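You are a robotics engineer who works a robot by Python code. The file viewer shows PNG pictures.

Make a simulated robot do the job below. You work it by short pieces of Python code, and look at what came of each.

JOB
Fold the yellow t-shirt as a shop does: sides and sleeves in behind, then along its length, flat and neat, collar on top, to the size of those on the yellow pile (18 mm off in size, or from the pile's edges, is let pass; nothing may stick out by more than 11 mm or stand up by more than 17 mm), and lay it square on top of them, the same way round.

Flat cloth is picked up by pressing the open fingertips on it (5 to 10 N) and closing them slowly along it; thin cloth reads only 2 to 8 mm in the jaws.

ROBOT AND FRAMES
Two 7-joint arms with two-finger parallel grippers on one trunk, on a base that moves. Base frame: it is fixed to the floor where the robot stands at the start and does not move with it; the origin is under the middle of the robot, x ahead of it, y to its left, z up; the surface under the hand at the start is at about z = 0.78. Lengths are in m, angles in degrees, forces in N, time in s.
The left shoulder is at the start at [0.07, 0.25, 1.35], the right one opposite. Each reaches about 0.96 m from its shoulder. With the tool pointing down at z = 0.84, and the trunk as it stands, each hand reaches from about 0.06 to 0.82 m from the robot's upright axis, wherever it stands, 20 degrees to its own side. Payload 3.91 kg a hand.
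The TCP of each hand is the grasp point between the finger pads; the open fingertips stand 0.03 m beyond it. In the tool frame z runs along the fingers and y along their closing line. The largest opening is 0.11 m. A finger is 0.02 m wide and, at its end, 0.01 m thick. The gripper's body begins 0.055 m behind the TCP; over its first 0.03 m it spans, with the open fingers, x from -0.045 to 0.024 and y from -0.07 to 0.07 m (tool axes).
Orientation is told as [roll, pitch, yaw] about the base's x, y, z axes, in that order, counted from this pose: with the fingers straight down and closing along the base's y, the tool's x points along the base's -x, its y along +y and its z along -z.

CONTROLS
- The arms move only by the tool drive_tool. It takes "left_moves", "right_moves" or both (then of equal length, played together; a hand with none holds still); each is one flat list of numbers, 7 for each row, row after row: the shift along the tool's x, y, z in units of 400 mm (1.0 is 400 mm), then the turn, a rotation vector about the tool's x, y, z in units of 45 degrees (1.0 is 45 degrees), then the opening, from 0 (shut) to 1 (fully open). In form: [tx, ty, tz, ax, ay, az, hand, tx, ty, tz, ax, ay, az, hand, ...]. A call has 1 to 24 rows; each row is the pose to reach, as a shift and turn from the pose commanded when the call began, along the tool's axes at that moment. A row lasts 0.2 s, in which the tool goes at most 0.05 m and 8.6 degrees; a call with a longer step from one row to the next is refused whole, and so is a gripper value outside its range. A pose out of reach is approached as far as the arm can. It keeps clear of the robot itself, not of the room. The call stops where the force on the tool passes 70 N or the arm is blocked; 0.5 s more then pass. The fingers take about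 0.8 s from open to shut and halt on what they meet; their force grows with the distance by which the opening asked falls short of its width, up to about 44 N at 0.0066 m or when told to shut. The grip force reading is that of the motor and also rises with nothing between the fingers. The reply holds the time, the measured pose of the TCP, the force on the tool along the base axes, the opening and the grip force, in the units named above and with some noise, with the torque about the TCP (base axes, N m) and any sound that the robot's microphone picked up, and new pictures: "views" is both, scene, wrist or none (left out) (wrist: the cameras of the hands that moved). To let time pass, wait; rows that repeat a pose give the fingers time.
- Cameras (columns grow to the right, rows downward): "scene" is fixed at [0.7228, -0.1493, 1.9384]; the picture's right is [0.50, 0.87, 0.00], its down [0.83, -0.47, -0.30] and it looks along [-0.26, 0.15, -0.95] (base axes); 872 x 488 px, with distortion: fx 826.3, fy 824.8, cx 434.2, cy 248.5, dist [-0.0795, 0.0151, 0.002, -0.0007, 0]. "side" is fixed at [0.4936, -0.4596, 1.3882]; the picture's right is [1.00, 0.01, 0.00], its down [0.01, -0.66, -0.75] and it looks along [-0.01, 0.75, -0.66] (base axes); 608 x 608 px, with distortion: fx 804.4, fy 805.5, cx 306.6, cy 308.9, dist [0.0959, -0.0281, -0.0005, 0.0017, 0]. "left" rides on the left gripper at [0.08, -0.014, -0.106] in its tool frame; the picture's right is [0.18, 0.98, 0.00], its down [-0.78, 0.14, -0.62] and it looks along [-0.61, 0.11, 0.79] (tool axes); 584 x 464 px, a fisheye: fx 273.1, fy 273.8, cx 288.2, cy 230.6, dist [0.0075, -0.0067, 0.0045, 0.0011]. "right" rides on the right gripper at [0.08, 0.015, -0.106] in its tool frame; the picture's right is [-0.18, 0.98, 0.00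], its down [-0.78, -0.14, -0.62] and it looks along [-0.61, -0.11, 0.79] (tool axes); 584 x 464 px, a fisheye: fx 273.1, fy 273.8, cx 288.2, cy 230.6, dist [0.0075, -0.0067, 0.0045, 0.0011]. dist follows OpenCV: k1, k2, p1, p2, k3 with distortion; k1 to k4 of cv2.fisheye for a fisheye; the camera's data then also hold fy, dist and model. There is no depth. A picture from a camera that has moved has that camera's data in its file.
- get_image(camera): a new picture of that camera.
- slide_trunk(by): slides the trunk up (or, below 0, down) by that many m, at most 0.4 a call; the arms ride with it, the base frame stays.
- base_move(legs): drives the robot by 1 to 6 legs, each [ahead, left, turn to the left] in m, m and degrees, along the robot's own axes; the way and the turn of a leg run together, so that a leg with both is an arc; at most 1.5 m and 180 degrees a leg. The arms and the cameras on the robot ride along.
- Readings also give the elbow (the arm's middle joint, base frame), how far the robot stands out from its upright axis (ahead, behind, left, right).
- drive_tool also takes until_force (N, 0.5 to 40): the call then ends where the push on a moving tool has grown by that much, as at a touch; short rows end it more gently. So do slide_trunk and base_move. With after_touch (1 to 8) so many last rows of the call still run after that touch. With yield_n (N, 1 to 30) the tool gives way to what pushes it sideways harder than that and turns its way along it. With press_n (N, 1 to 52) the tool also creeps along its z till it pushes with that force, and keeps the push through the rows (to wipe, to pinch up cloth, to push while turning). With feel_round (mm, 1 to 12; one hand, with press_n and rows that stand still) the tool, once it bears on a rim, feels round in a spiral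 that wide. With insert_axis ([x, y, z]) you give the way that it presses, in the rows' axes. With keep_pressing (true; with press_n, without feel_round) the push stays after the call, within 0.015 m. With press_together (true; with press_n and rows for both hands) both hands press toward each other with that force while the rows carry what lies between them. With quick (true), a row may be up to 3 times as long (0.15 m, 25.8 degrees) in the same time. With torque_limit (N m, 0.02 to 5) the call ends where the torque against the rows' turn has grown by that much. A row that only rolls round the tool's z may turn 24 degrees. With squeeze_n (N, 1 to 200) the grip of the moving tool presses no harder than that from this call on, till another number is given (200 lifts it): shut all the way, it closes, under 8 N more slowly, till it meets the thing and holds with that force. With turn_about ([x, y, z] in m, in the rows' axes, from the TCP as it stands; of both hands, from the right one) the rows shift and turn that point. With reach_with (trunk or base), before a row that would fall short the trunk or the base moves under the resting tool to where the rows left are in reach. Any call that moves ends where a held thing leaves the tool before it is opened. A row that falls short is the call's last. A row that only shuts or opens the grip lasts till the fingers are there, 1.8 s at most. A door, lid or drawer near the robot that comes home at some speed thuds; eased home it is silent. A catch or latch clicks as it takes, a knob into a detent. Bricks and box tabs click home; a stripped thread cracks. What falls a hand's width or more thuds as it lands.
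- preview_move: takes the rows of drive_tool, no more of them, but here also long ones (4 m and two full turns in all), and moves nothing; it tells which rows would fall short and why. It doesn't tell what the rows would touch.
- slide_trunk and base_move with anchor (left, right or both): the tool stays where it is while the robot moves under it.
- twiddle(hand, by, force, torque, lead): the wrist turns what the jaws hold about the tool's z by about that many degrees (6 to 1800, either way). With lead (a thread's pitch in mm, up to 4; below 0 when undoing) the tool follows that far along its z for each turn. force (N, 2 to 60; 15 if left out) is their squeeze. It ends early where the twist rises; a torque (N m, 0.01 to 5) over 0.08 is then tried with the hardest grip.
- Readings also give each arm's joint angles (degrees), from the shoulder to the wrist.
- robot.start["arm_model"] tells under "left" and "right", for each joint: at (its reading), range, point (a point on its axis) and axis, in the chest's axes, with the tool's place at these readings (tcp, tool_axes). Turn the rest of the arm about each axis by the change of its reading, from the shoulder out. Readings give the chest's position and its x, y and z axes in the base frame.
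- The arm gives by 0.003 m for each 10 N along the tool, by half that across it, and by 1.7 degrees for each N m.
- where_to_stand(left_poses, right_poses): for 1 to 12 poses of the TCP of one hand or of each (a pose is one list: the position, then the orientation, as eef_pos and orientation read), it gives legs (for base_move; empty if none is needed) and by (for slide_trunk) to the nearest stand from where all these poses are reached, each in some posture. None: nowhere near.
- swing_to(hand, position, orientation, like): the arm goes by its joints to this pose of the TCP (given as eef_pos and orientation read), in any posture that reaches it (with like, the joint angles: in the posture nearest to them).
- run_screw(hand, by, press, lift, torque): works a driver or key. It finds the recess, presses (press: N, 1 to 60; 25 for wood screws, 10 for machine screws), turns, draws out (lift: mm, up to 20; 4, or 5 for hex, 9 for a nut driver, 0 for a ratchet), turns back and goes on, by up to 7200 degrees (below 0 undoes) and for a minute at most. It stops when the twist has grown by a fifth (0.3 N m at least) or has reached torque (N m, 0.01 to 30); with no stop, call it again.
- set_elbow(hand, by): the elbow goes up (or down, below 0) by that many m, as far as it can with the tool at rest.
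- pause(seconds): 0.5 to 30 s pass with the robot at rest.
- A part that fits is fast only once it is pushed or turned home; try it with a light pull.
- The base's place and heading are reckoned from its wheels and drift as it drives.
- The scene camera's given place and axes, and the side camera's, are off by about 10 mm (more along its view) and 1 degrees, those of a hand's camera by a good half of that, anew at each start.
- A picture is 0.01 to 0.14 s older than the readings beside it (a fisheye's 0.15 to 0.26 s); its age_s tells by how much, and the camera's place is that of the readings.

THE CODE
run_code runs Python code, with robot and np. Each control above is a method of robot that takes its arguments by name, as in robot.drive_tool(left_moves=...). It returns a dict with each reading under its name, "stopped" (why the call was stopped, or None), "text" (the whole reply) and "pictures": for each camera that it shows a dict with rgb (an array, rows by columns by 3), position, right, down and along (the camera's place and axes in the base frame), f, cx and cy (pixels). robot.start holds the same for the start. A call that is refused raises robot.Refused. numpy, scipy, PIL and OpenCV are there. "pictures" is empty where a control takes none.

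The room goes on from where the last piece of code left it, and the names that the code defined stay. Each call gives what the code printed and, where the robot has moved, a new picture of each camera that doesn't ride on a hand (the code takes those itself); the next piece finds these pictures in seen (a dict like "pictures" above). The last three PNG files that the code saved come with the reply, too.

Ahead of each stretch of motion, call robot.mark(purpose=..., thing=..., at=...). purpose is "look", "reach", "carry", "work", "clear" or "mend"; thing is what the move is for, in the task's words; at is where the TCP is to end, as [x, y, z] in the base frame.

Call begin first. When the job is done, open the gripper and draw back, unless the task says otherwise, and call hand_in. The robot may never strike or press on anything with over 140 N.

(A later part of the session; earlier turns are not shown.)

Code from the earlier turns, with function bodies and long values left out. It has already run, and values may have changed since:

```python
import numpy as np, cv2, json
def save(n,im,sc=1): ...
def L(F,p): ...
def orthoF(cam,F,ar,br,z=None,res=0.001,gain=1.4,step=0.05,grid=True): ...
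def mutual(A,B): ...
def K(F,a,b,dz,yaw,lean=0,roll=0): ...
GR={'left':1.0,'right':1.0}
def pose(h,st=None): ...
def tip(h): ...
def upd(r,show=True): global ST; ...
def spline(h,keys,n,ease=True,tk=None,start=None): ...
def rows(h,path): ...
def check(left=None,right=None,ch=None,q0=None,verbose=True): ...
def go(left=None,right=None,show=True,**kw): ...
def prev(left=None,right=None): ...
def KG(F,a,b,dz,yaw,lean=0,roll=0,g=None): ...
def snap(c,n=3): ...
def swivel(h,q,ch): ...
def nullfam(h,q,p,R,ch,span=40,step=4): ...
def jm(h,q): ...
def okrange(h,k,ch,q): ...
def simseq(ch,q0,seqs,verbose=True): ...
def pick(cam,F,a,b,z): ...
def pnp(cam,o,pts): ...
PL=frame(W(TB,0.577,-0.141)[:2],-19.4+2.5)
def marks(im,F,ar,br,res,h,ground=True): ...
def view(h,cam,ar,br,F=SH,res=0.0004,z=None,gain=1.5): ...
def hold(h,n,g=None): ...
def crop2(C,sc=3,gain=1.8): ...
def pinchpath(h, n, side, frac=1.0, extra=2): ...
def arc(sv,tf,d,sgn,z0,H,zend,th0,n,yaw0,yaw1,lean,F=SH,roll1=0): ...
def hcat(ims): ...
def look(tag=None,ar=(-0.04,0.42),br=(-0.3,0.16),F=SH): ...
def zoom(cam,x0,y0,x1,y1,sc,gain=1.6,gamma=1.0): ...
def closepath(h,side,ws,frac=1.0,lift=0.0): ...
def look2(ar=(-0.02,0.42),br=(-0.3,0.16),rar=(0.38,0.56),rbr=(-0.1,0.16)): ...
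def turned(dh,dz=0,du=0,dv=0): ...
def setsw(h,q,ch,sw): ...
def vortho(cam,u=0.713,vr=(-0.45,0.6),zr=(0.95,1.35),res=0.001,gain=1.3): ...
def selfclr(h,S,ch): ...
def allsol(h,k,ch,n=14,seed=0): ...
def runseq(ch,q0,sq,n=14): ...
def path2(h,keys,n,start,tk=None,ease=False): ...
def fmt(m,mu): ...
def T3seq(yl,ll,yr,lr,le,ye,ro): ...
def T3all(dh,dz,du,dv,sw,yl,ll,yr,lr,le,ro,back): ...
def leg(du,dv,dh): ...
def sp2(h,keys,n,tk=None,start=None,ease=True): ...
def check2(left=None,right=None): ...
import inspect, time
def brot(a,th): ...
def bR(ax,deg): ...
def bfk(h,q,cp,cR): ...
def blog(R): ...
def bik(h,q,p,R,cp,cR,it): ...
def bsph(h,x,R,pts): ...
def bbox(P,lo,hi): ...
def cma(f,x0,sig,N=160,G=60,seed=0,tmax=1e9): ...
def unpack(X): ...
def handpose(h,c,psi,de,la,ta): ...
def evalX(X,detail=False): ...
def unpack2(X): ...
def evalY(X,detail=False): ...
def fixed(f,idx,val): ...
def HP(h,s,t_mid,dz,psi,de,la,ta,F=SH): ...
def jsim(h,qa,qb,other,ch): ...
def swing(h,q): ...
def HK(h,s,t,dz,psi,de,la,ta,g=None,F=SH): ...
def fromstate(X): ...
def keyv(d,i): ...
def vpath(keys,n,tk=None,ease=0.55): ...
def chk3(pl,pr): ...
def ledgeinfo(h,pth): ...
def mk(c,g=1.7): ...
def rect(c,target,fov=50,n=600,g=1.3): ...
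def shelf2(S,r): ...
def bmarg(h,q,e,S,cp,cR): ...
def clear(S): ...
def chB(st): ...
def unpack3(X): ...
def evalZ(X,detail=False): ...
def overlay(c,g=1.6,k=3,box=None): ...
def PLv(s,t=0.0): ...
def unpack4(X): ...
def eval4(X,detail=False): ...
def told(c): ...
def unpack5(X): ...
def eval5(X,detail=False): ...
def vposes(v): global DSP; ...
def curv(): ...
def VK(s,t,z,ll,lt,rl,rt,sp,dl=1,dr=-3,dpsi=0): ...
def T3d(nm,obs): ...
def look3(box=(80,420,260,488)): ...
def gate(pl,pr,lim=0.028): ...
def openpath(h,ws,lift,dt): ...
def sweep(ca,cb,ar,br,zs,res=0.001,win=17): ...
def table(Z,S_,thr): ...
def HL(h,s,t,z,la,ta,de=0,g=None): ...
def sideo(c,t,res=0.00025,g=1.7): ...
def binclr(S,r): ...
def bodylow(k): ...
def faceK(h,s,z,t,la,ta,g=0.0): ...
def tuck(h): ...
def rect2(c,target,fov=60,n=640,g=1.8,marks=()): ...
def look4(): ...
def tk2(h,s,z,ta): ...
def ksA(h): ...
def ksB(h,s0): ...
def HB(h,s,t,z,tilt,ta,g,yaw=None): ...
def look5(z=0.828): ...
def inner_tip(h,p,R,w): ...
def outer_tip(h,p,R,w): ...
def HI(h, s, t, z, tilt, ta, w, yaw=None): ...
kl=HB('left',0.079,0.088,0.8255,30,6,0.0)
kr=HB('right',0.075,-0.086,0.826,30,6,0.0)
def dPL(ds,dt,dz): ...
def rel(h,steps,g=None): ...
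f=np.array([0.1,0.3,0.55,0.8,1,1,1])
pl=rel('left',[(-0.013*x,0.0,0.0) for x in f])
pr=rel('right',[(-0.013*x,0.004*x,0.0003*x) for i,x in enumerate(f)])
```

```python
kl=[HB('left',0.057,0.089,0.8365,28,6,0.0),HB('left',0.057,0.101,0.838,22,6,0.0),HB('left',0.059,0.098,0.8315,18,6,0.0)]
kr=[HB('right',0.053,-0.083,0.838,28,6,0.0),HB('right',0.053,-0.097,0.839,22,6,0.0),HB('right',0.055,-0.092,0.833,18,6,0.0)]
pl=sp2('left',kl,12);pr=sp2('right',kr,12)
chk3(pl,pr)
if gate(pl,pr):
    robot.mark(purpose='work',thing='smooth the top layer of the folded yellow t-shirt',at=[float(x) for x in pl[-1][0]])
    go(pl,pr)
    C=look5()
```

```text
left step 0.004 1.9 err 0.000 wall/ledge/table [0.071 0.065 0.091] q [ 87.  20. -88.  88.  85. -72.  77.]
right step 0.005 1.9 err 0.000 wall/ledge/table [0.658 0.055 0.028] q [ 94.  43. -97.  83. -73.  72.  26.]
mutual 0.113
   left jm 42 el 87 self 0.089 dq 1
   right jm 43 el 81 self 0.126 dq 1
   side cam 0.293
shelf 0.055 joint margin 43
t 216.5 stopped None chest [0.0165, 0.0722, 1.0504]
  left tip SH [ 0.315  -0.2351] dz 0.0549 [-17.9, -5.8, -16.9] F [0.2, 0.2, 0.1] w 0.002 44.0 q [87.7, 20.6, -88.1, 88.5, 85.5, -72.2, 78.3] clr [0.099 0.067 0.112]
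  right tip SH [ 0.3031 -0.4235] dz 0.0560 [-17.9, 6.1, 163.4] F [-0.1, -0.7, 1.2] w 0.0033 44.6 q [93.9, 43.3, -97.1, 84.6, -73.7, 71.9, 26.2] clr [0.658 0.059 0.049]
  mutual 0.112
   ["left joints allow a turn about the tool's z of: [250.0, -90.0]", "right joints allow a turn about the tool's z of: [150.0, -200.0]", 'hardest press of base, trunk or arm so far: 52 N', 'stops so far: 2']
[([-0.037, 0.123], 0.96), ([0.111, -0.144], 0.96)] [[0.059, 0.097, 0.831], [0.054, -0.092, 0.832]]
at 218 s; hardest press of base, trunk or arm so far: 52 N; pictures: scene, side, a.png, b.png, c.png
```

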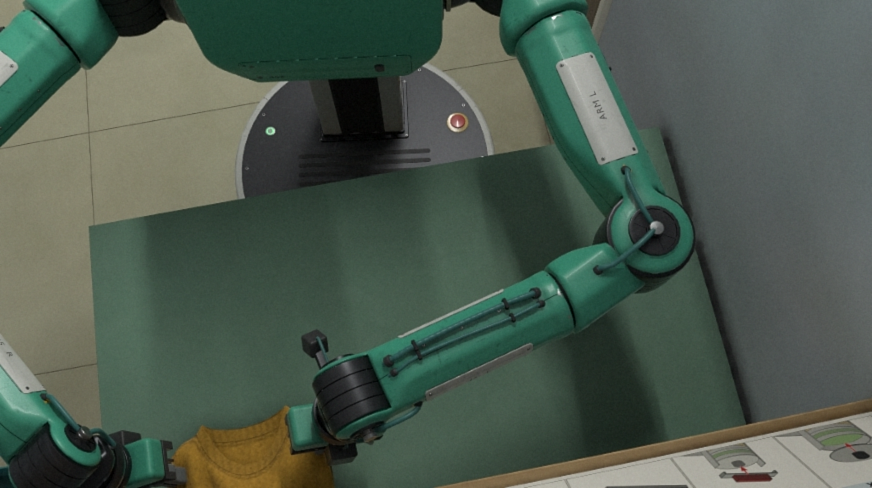

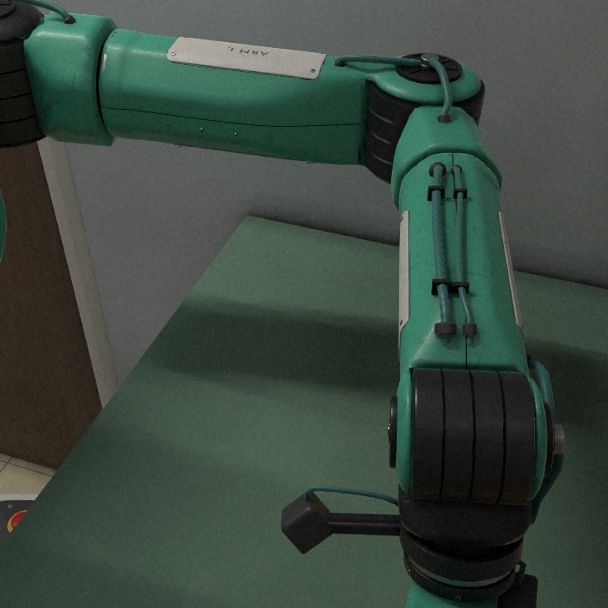

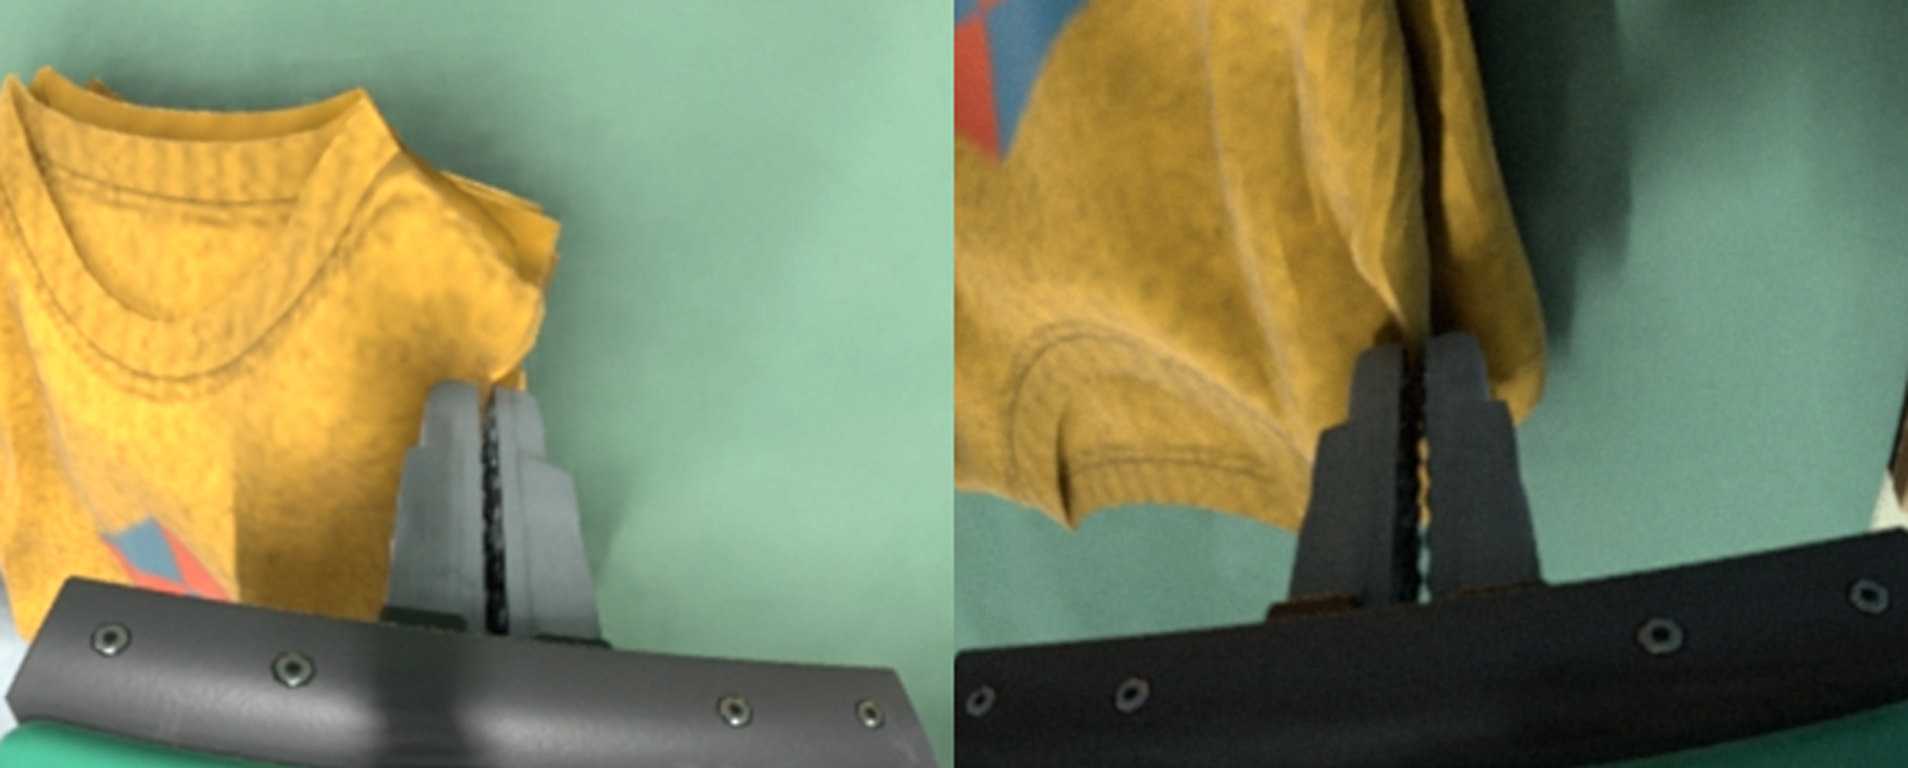

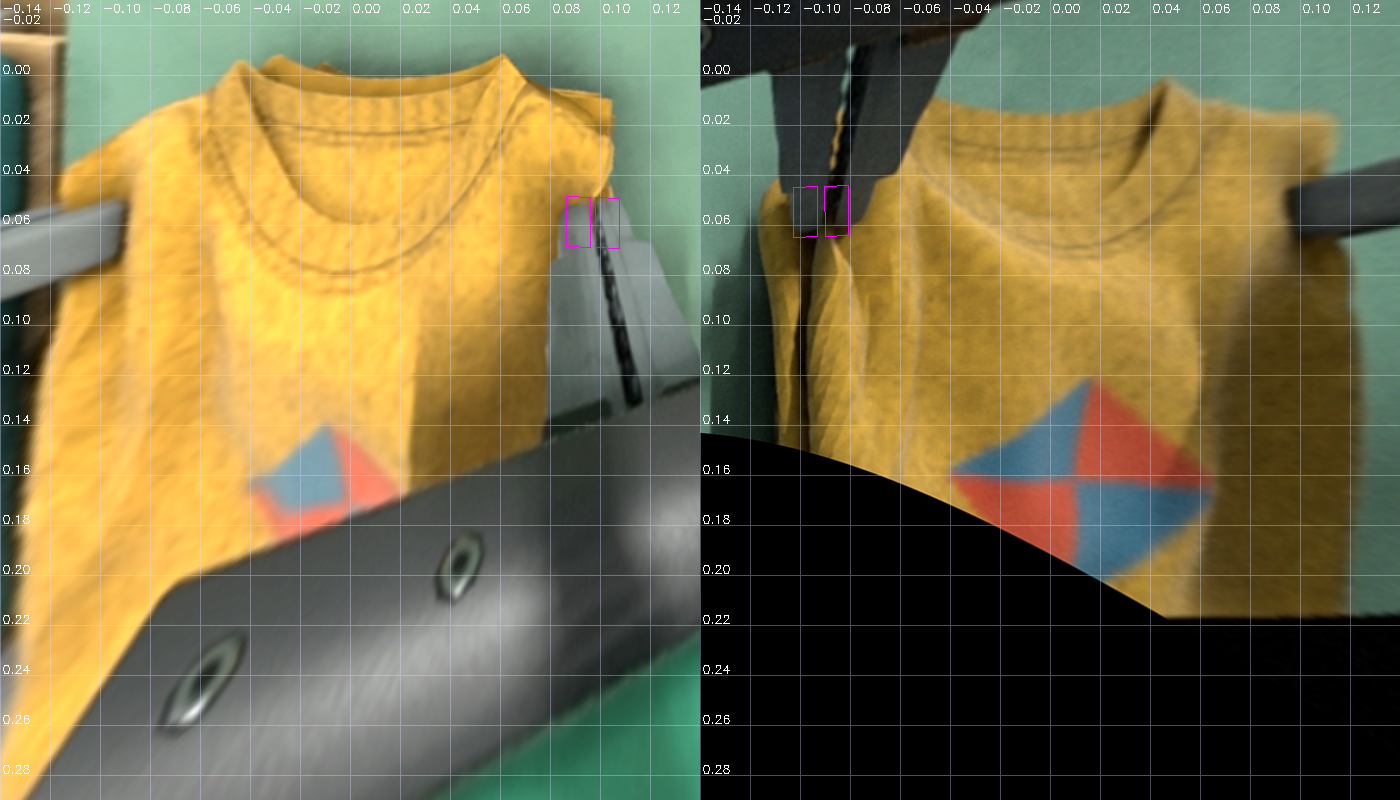

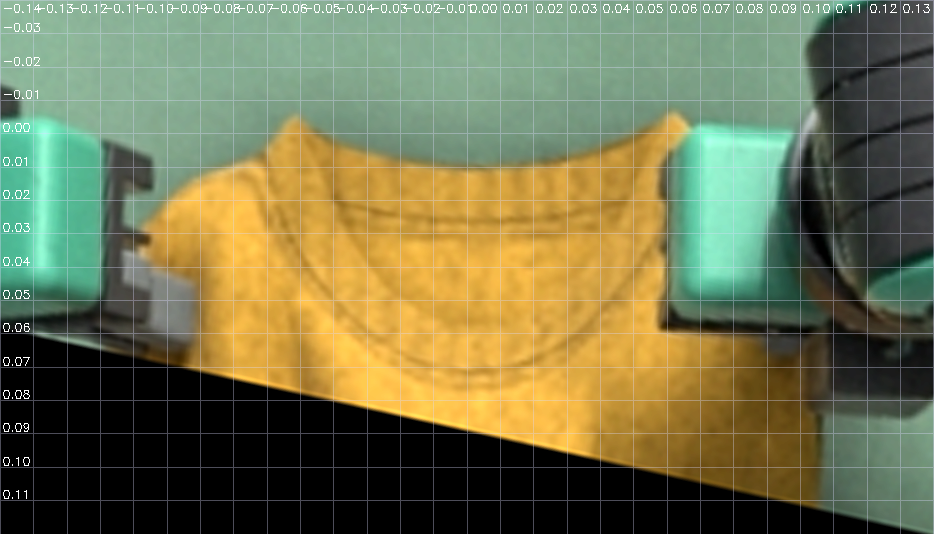

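```python
kr=[HB('right',0.056,-0.094,0.8315,28,6,0.0),HB('right',0.056,-0.092,0.8272,30,6,0.0),HB('right',0.056,-0.085,0.8278,30,6,0.0),HB('right',0.056,-0.077,0.828,30,6,0.0)]
pr=sp2('right',kr,12,tk=[0,0.3,0.5,0.75,1]);pr+=[pr[-1]]
print([np.round([*L(PL,k[0]+0.03*k[1][:,2]),(k[0]+0.03*k[1][:,2])[2]],4).tolist() for k in pr])
if gate(None,pr):
    robot.mark(purpose='work',thing='tuck in the right hem corner of the yellow t-shirt',at=[float(x) for x in pr[-1][0]])
    go(None,pr)
    time.sleep(0.3);A=snap('right',3)
    kr=[HB('right',0.056,-0.078,0.838,28,6,0.0),HB('right',0.054,-0.096,0.840,22,6,0.0),HB('right',0.055,-0.092,0.834,16,6,0.0)]
    pr=sp2('right',kr,11)
    robot.mark(purpose='work',thing='smooth the top layer of the folded yellow t-shirt',at=[float(x) for x in pr[-1][0]])
    go(None,pr)
    C=look5()
```

```text
[[0.0549, -0.0928, 0.832], [0.0554, -0.094, 0.8321], [0.0558, -0.0946, 0.8319], [0.056, -0.0941, 0.8315], [0.056, -0.0933, 0.8292], [0.056, -0.092, 0.8272], [0.056, -0.0898, 0.8274], [0.056, -0.0864, 0.8277], [0.056, -0.0834, 0.8279], [0.056, -0.0808, 0.8279], [0.056, -0.0786, 0.828], [0.056, -0.077, 0.828], [0.056, -0.077, 0.828]]
shelf 0.056 joint margin 43
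t 220.3 stopped None chest [0.0163, 0.072, 1.0512]
  left tip SH [ 0.3149 -0.2349] dz 0.0548 [-17.9, -5.8, -16.9] F [0.2, 0.1, 0.1] w 0.002 44.0 q [87.6, 20.6, -88.1, 88.6, 85.4, -72.2, 78.3] clr [0.099 0.068 0.112]
  right tip SH [ 0.3051 -0.4089] dz 0.0527 [-30.0, 5.9, 163.1] F [-1.0, -1.5, 3.5] w 0.0033 43.5 q [89.1, 44.5, -93.0, 81.7, -64.3, 69.1, 18.9] clr [0.659 0.067 0.032]
  mutual 0.121
   ["right joints allow a turn about the tool's z of: [180.0, -190.0]", 'hardest press of base, trunk or arm so far: 52 N', 'stops so far: 2']
t 223.4 stopped None chest [0.0167, 0.0719, 1.0512]
  left tip SH [ 0.315 -0.235] dz 0.0547 [-17.9, -5.8, -16.9] F [0.1, 0.2, 0.0] w 0.002 44.0 q [87.6, 20.6, -88.1, 88.6, 85.4, -72.2, 78.3] clr [0.099 0.068 0.112]
  right tip SH [ 0.3034 -0.4235] dz 0.0577 [-16.2, 6.0, 163.0] F [0.4, -0.2, 0.7] w 0.0033 44.4 q [94.7, 42.8, -97.9, 85.1, -75.0, 72.3, 28.0] clr [0.658 0.058 0.054]
  mutual 0.107
   ["right joints allow a turn about the tool's z of: [150.0, -200.0]", 'hardest press of base, trunk or arm so far: 52 N', 'stops so far: 2']
[([-0.037, 0.123], 0.96), ([0.111, -0.141], 0.963)] [[0.059, 0.097, 0.83], [0.055, -0.092, 0.834]]
at 223 s; hardest press of base, trunk or arm so far: 52 N; pictures: scene, side, a.png, b.png, c.png
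```

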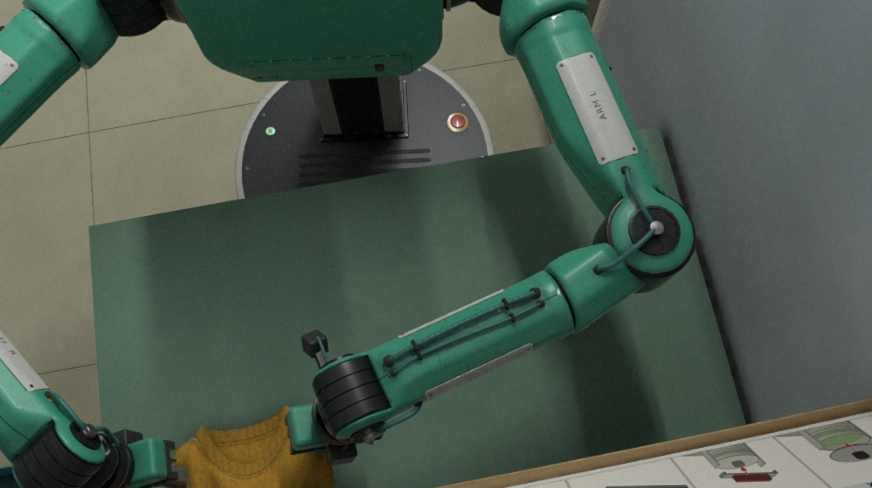

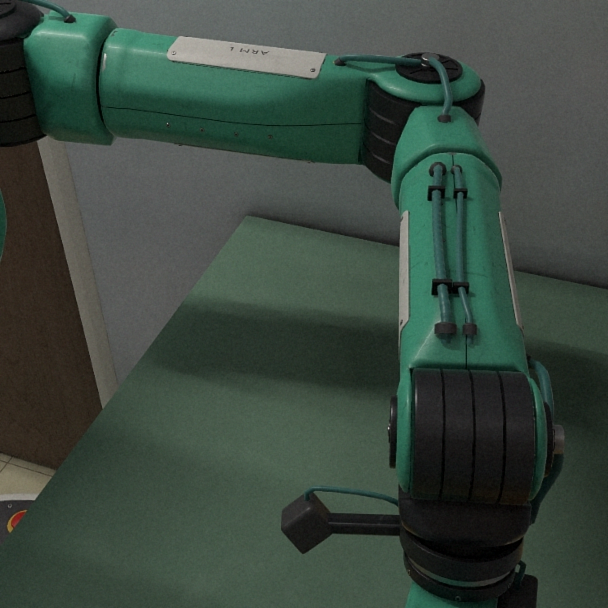

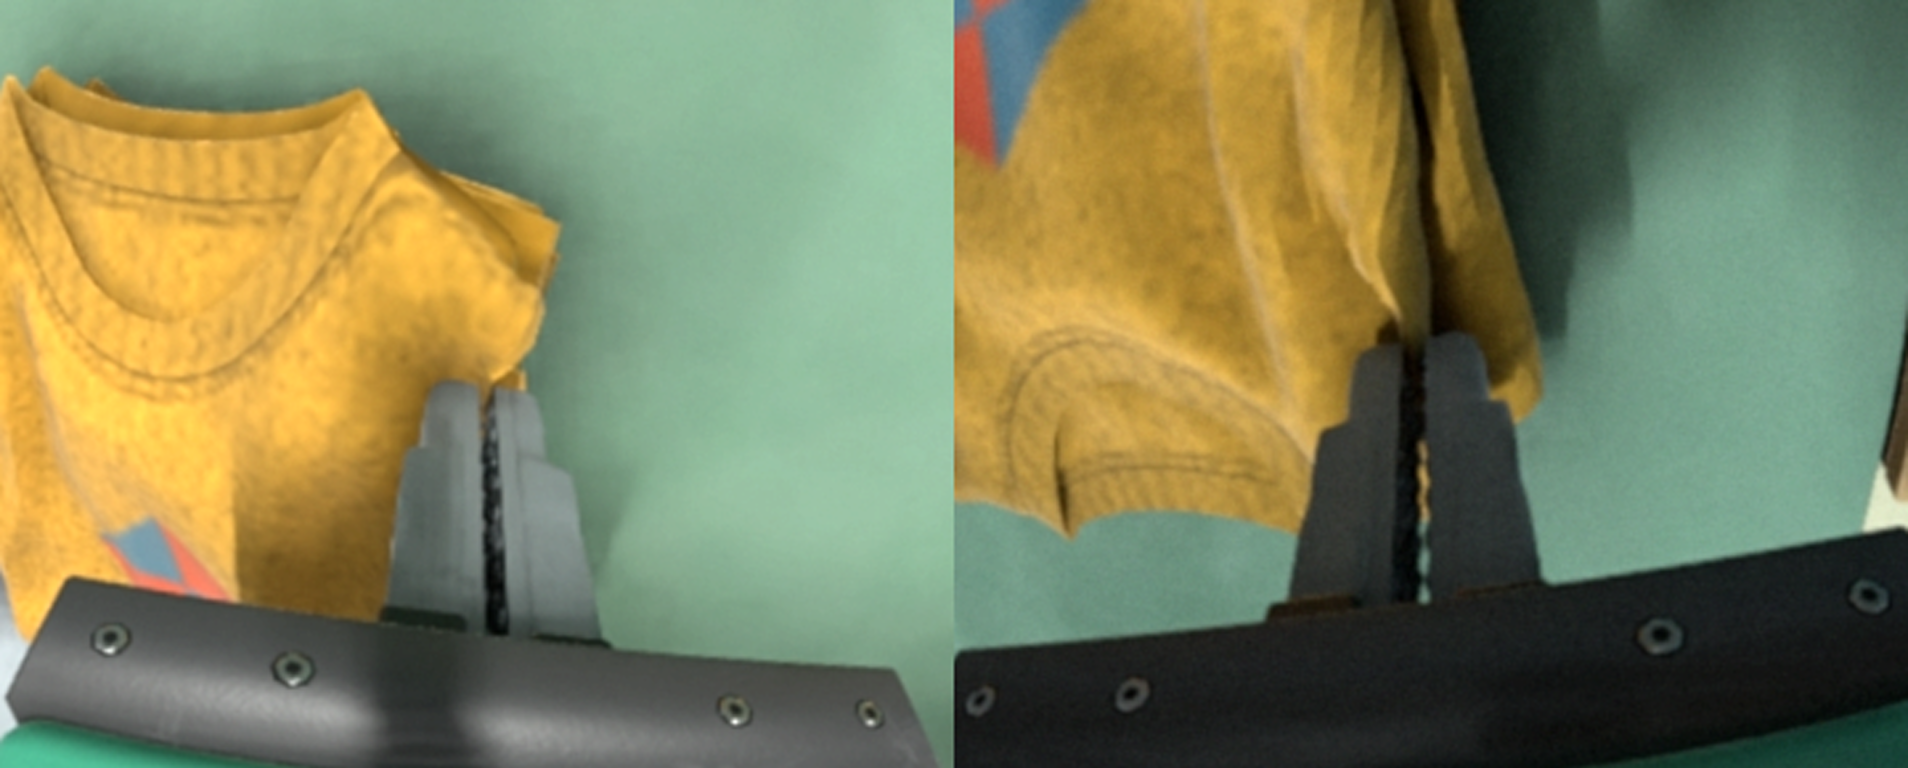

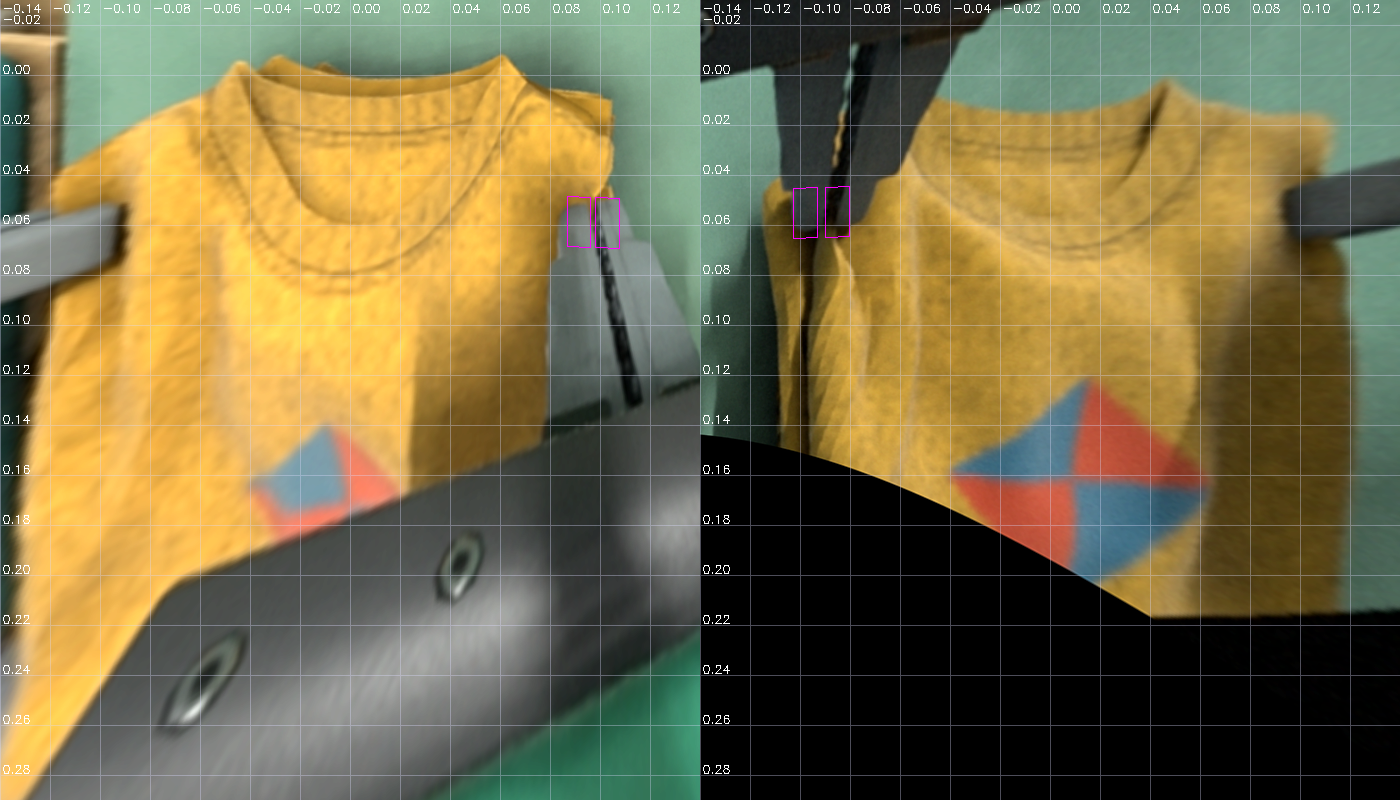

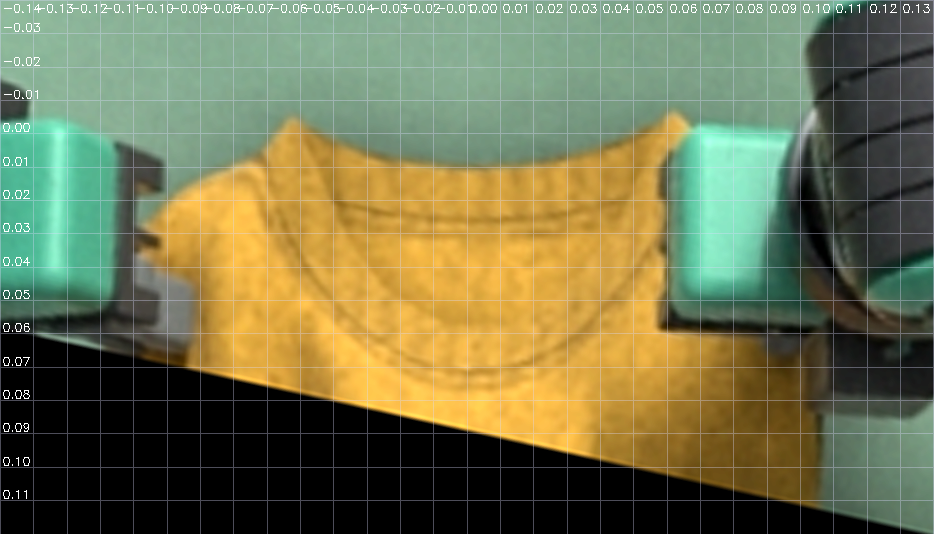

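```python
ar=(0.0,0.17);br=(-0.14,-0.04)
save('a.png',np.hstack([orthoF(c,PL,ar,br,z=0.817,res=0.0002,step=0.01,gain=2.3) for c in(A,C['right'])]+[orthoF(told(C['scene']),PL,ar,br,z=0.817,res=0.0002,step=0.01,gain=2.0)]))
save('b.png',np.clip(np.hstack([c['rgb'][0:240,200:380] for c in(A,C['right'])])*2.4,0,255).astype(np.uint8),4.5)
save('c.png',np.clip(np.hstack([C['left']['rgb'],C['right']['rgb']])*1.8,0,255).astype(np.uint8),1.6)
print(np.round(L(PL,C['scene']['position']),3),np.round(L(PL,A['position']),3),A['position'][2])
```

```text
[0.172 0.236] [ 0.115 -0.154] 0.9429607521971176
at 223 s; hardest press of base, trunk or arm so far: 52 N; pictures: a.png, b.png, c.png
```

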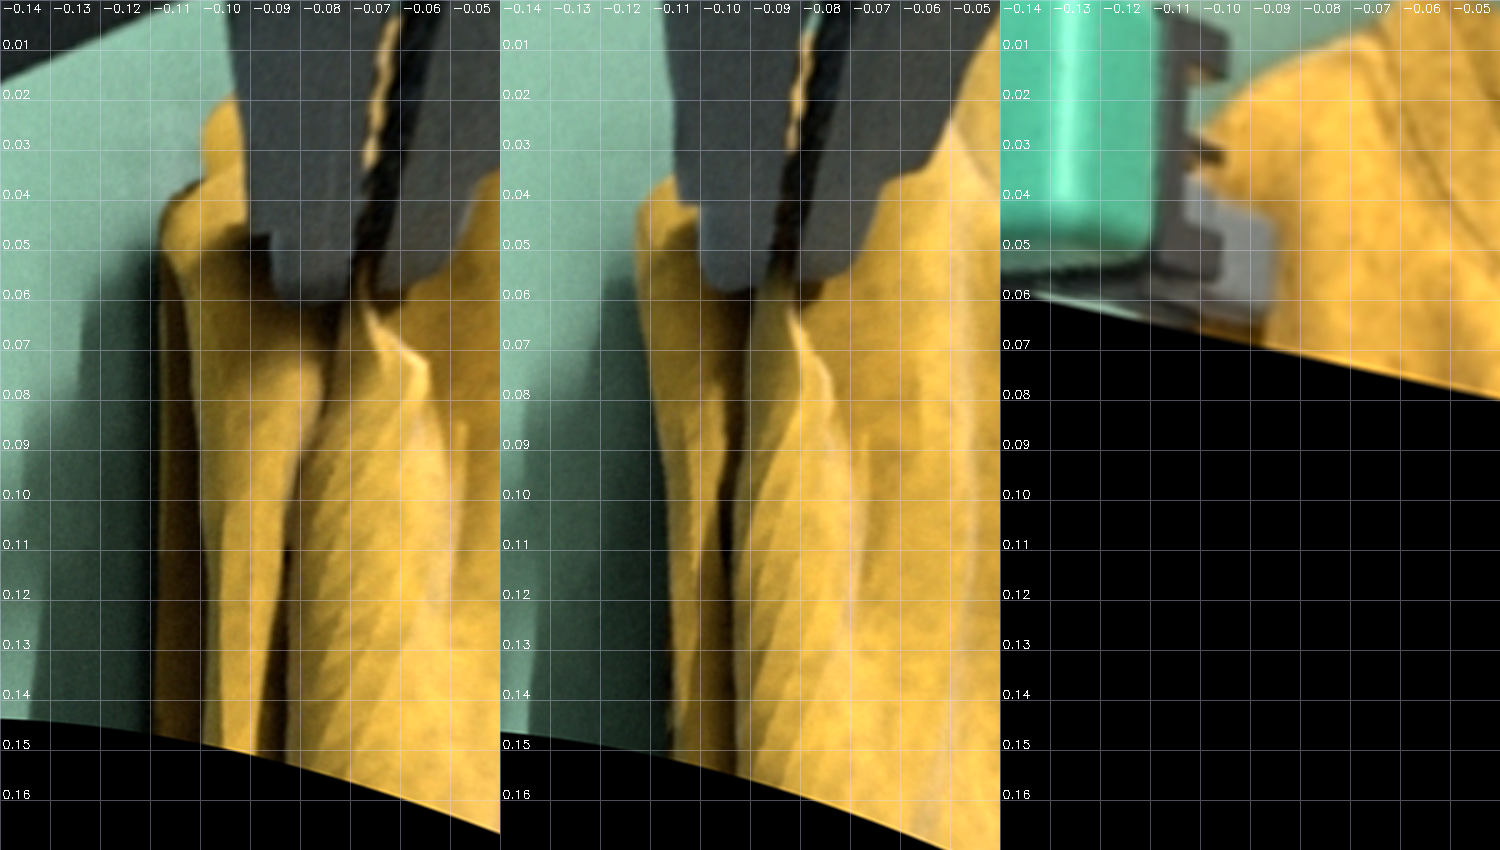

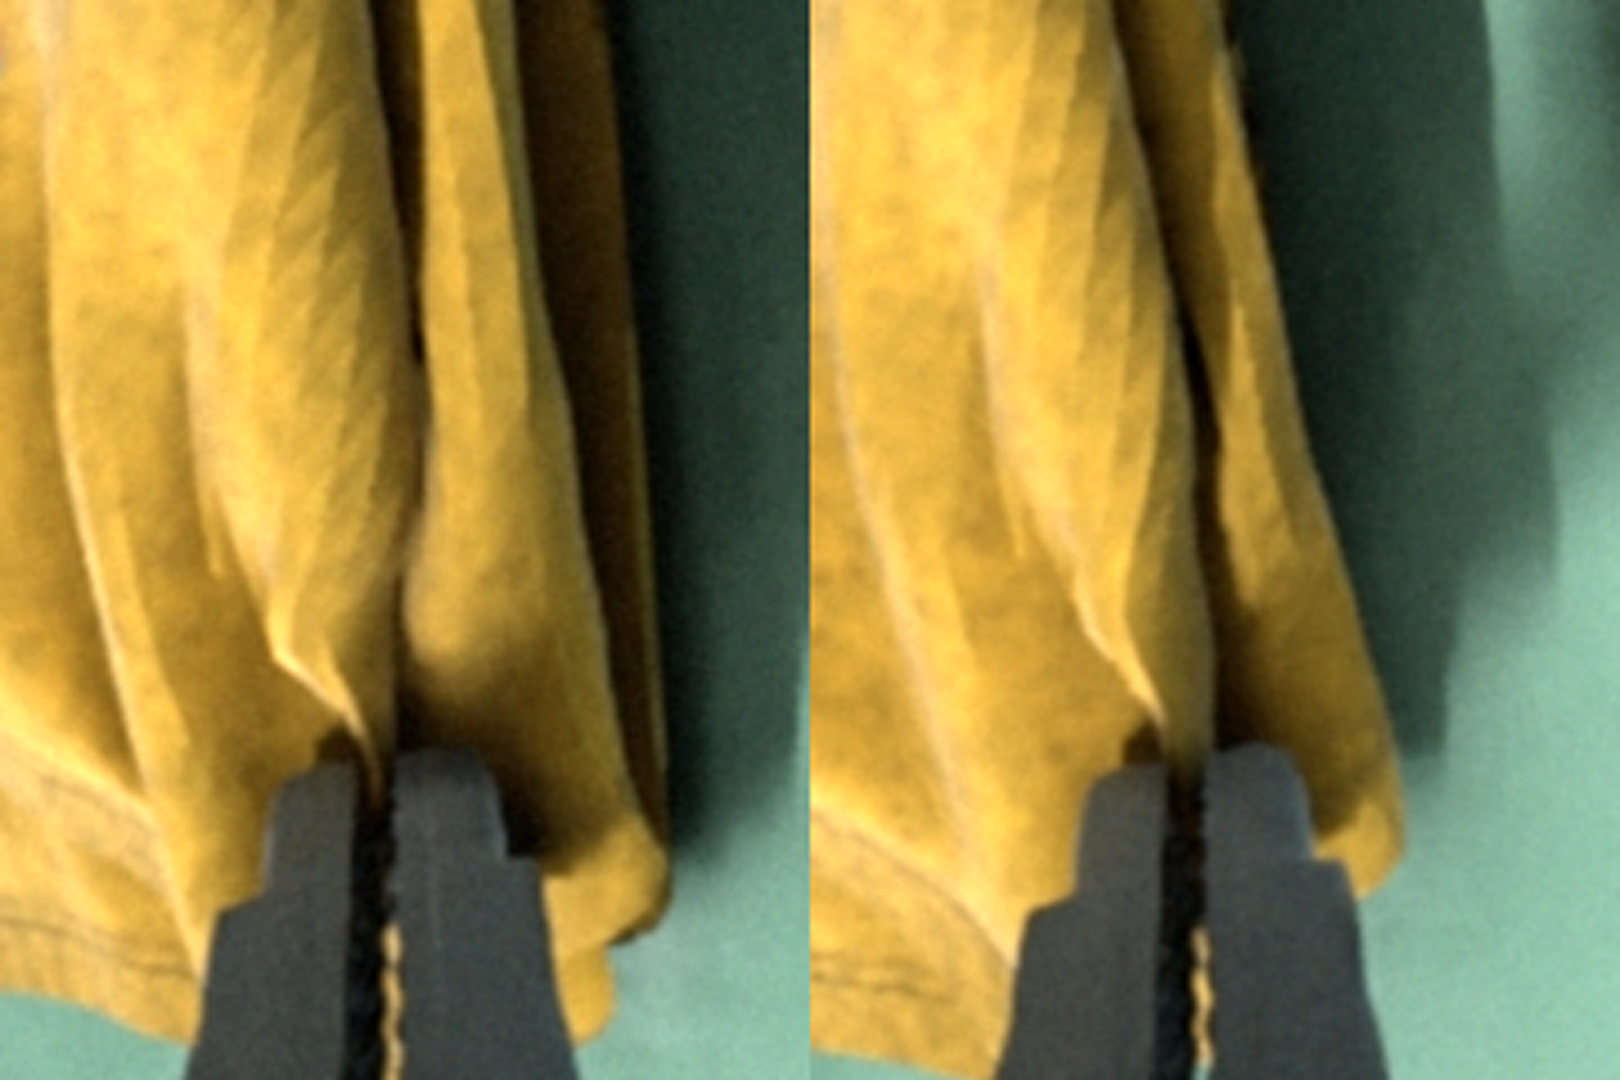

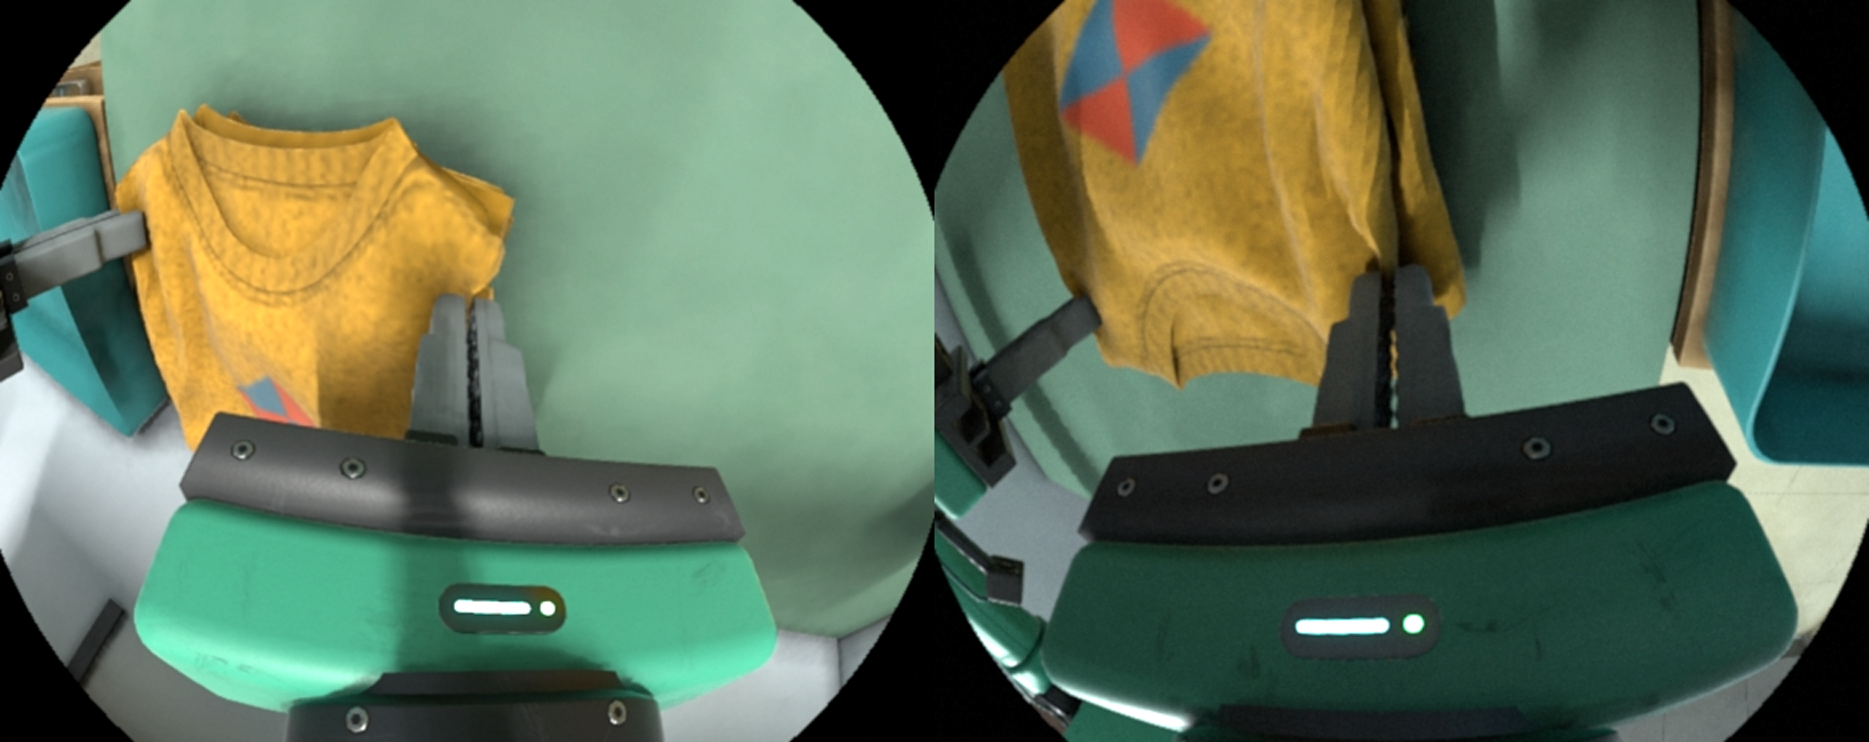

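```python
out={}
for h,sg in(('left',1),('right',-1)):
    p,R=pose(h);q=inner_tip(h,p,R,0.003);s0,t0=L(PL,q);tl=18 if h=='left' else 16
    a=[HI(h,s0,t0-sg*0.001,q[2],tl,6,w) for w in(0.006,0.011,0.014,0.014)]
    k1=HB(h,s0-0.002,t0+sg*0.012,q[2]+0.024,tl,6,0.016)
    k2=HB(h,0.085,0.135,0.895,22,8,0.02) if h=='left' else HB(h,0.085,-0.125,0.895,20,14,0.02)
    out[h]=a+sp2(h,[k1,k2],8,tk=[0,0.4,1],start=a[-1])
chk3(out['left'],out['right'])
ok=gate(out['left'],out['right']);print(ok)
```

```text
left step 0.014 1.2 err 0.000 wall/ledge/table [0.059 0.031 0.107] q [ 91.  27. -84.  89.  89. -73.  72.]
right step 0.013 2.3 err 0.000 wall/ledge/table [0.658 0.034 0.048] q [ 96.  45. -94.  80. -72.  71.  20.]
mutual 0.109
   left jm 41 el 87 self 0.084 dq 1
   right jm 40 el 79 self 0.126 dq 1
   side cam 0.246
shelf 0.031 joint margin 41
True
at 223 s; hardest press of base, trunk or arm so far: 52 N; pictures: none, as the robot has not moved
```

```python
out={}
for h,sg in(('left',1),('right',-1)):
    p,R=pose(h);q=inner_tip(h,p,R,0.003);s0,t0=L(PL,q);tl=18 if h=='left' else 16
    a=[HI(h,s0,t0-sg*0.001,q[2],tl,6,w) for w in(0.006,0.011,0.014,0.014)]
    k1=HB(h,s0-0.002,t0+sg*0.012,q[2]+0.024,tl,6,0.016)
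    k2=HB(h,0.075,0.125,0.885,20,12,0.02) if h=='left' else HB(h,0.085,-0.12,0.885,20,18,0.02)
    out[h]=a+sp2(h,[k1,k2],7,tk=[0,0.45,1],start=a[-1])
chk3(out['left'],out['right'])
if gate(out['left'],out['right'],0.032):
    robot.mark(purpose='clear',thing='yellow t-shirt on the pile',at=[float(x) for x in out['left'][-1][0]])
    go(out['left'],out['right'])
    C=look5()
    save('a.png',np.clip(np.hstack([C['left']['rgb'][20:330,80:440],C['right']['rgb'][0:310,130:490]])*1.9,0,255).astype(np.uint8),2.65)
```

```text
left step 0.012 2.0 err 0.000 wall/ledge/table [0.067 0.056 0.107] q [ 91.  25. -86.  92.  84. -72.  77.]
right step 0.013 3.9 err 0.000 wall/ledge/table [0.658 0.045 0.048] q [ 95.  47. -94.  84. -75.  66.  21.]
mutual 0.109
   left jm 41 el 87 self 0.088 dq 1
   right jm 40 el 83 self 0.126 dq 2
   side cam 0.259
shelf 0.045 joint margin 40
t 226.4 stopped None chest [0.0166, 0.0719, 1.0529]
  left tip SH [ 0.3318 -0.2074] dz 0.1087 [-20.1, -12.1, -16.6] F [0.1, -0.2, -0.1] w 0.0198 0.0 q [90.8, 25.8, -85.8, 93.8, 83.0, -72.4, 78.1] clr [0.064 0.062 0.162]
  right tip SH [ 0.3326 -0.4536] dz 0.1089 [-19.9, 18.0, 163.0] F [0.1, -0.2, 0.1] w 0.0202 0.1 q [95.9, 47.1, -94.2, 84.8, -75.2, 65.8, 21.1] clr [0.659 0.041 0.079]
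  mutual 0.176
   ["left joints allow a turn about the tool's z of: [250.0, -90.0]", "right joints allow a turn about the tool's z of: [170.0, -190.0]", 'hardest press of base, trunk or arm so far: 52 N', 'stops so far: 2']
[([-0.035, 0.156], 1.002), ([0.115, -0.178], 1.02)] [[0.074, 0.125, 0.885], [0.085, -0.121, 0.885]]
at 226 s; hardest press of base, trunk or arm so far: 52 N; pictures: scene, side, b.png, c.png, a.png
```

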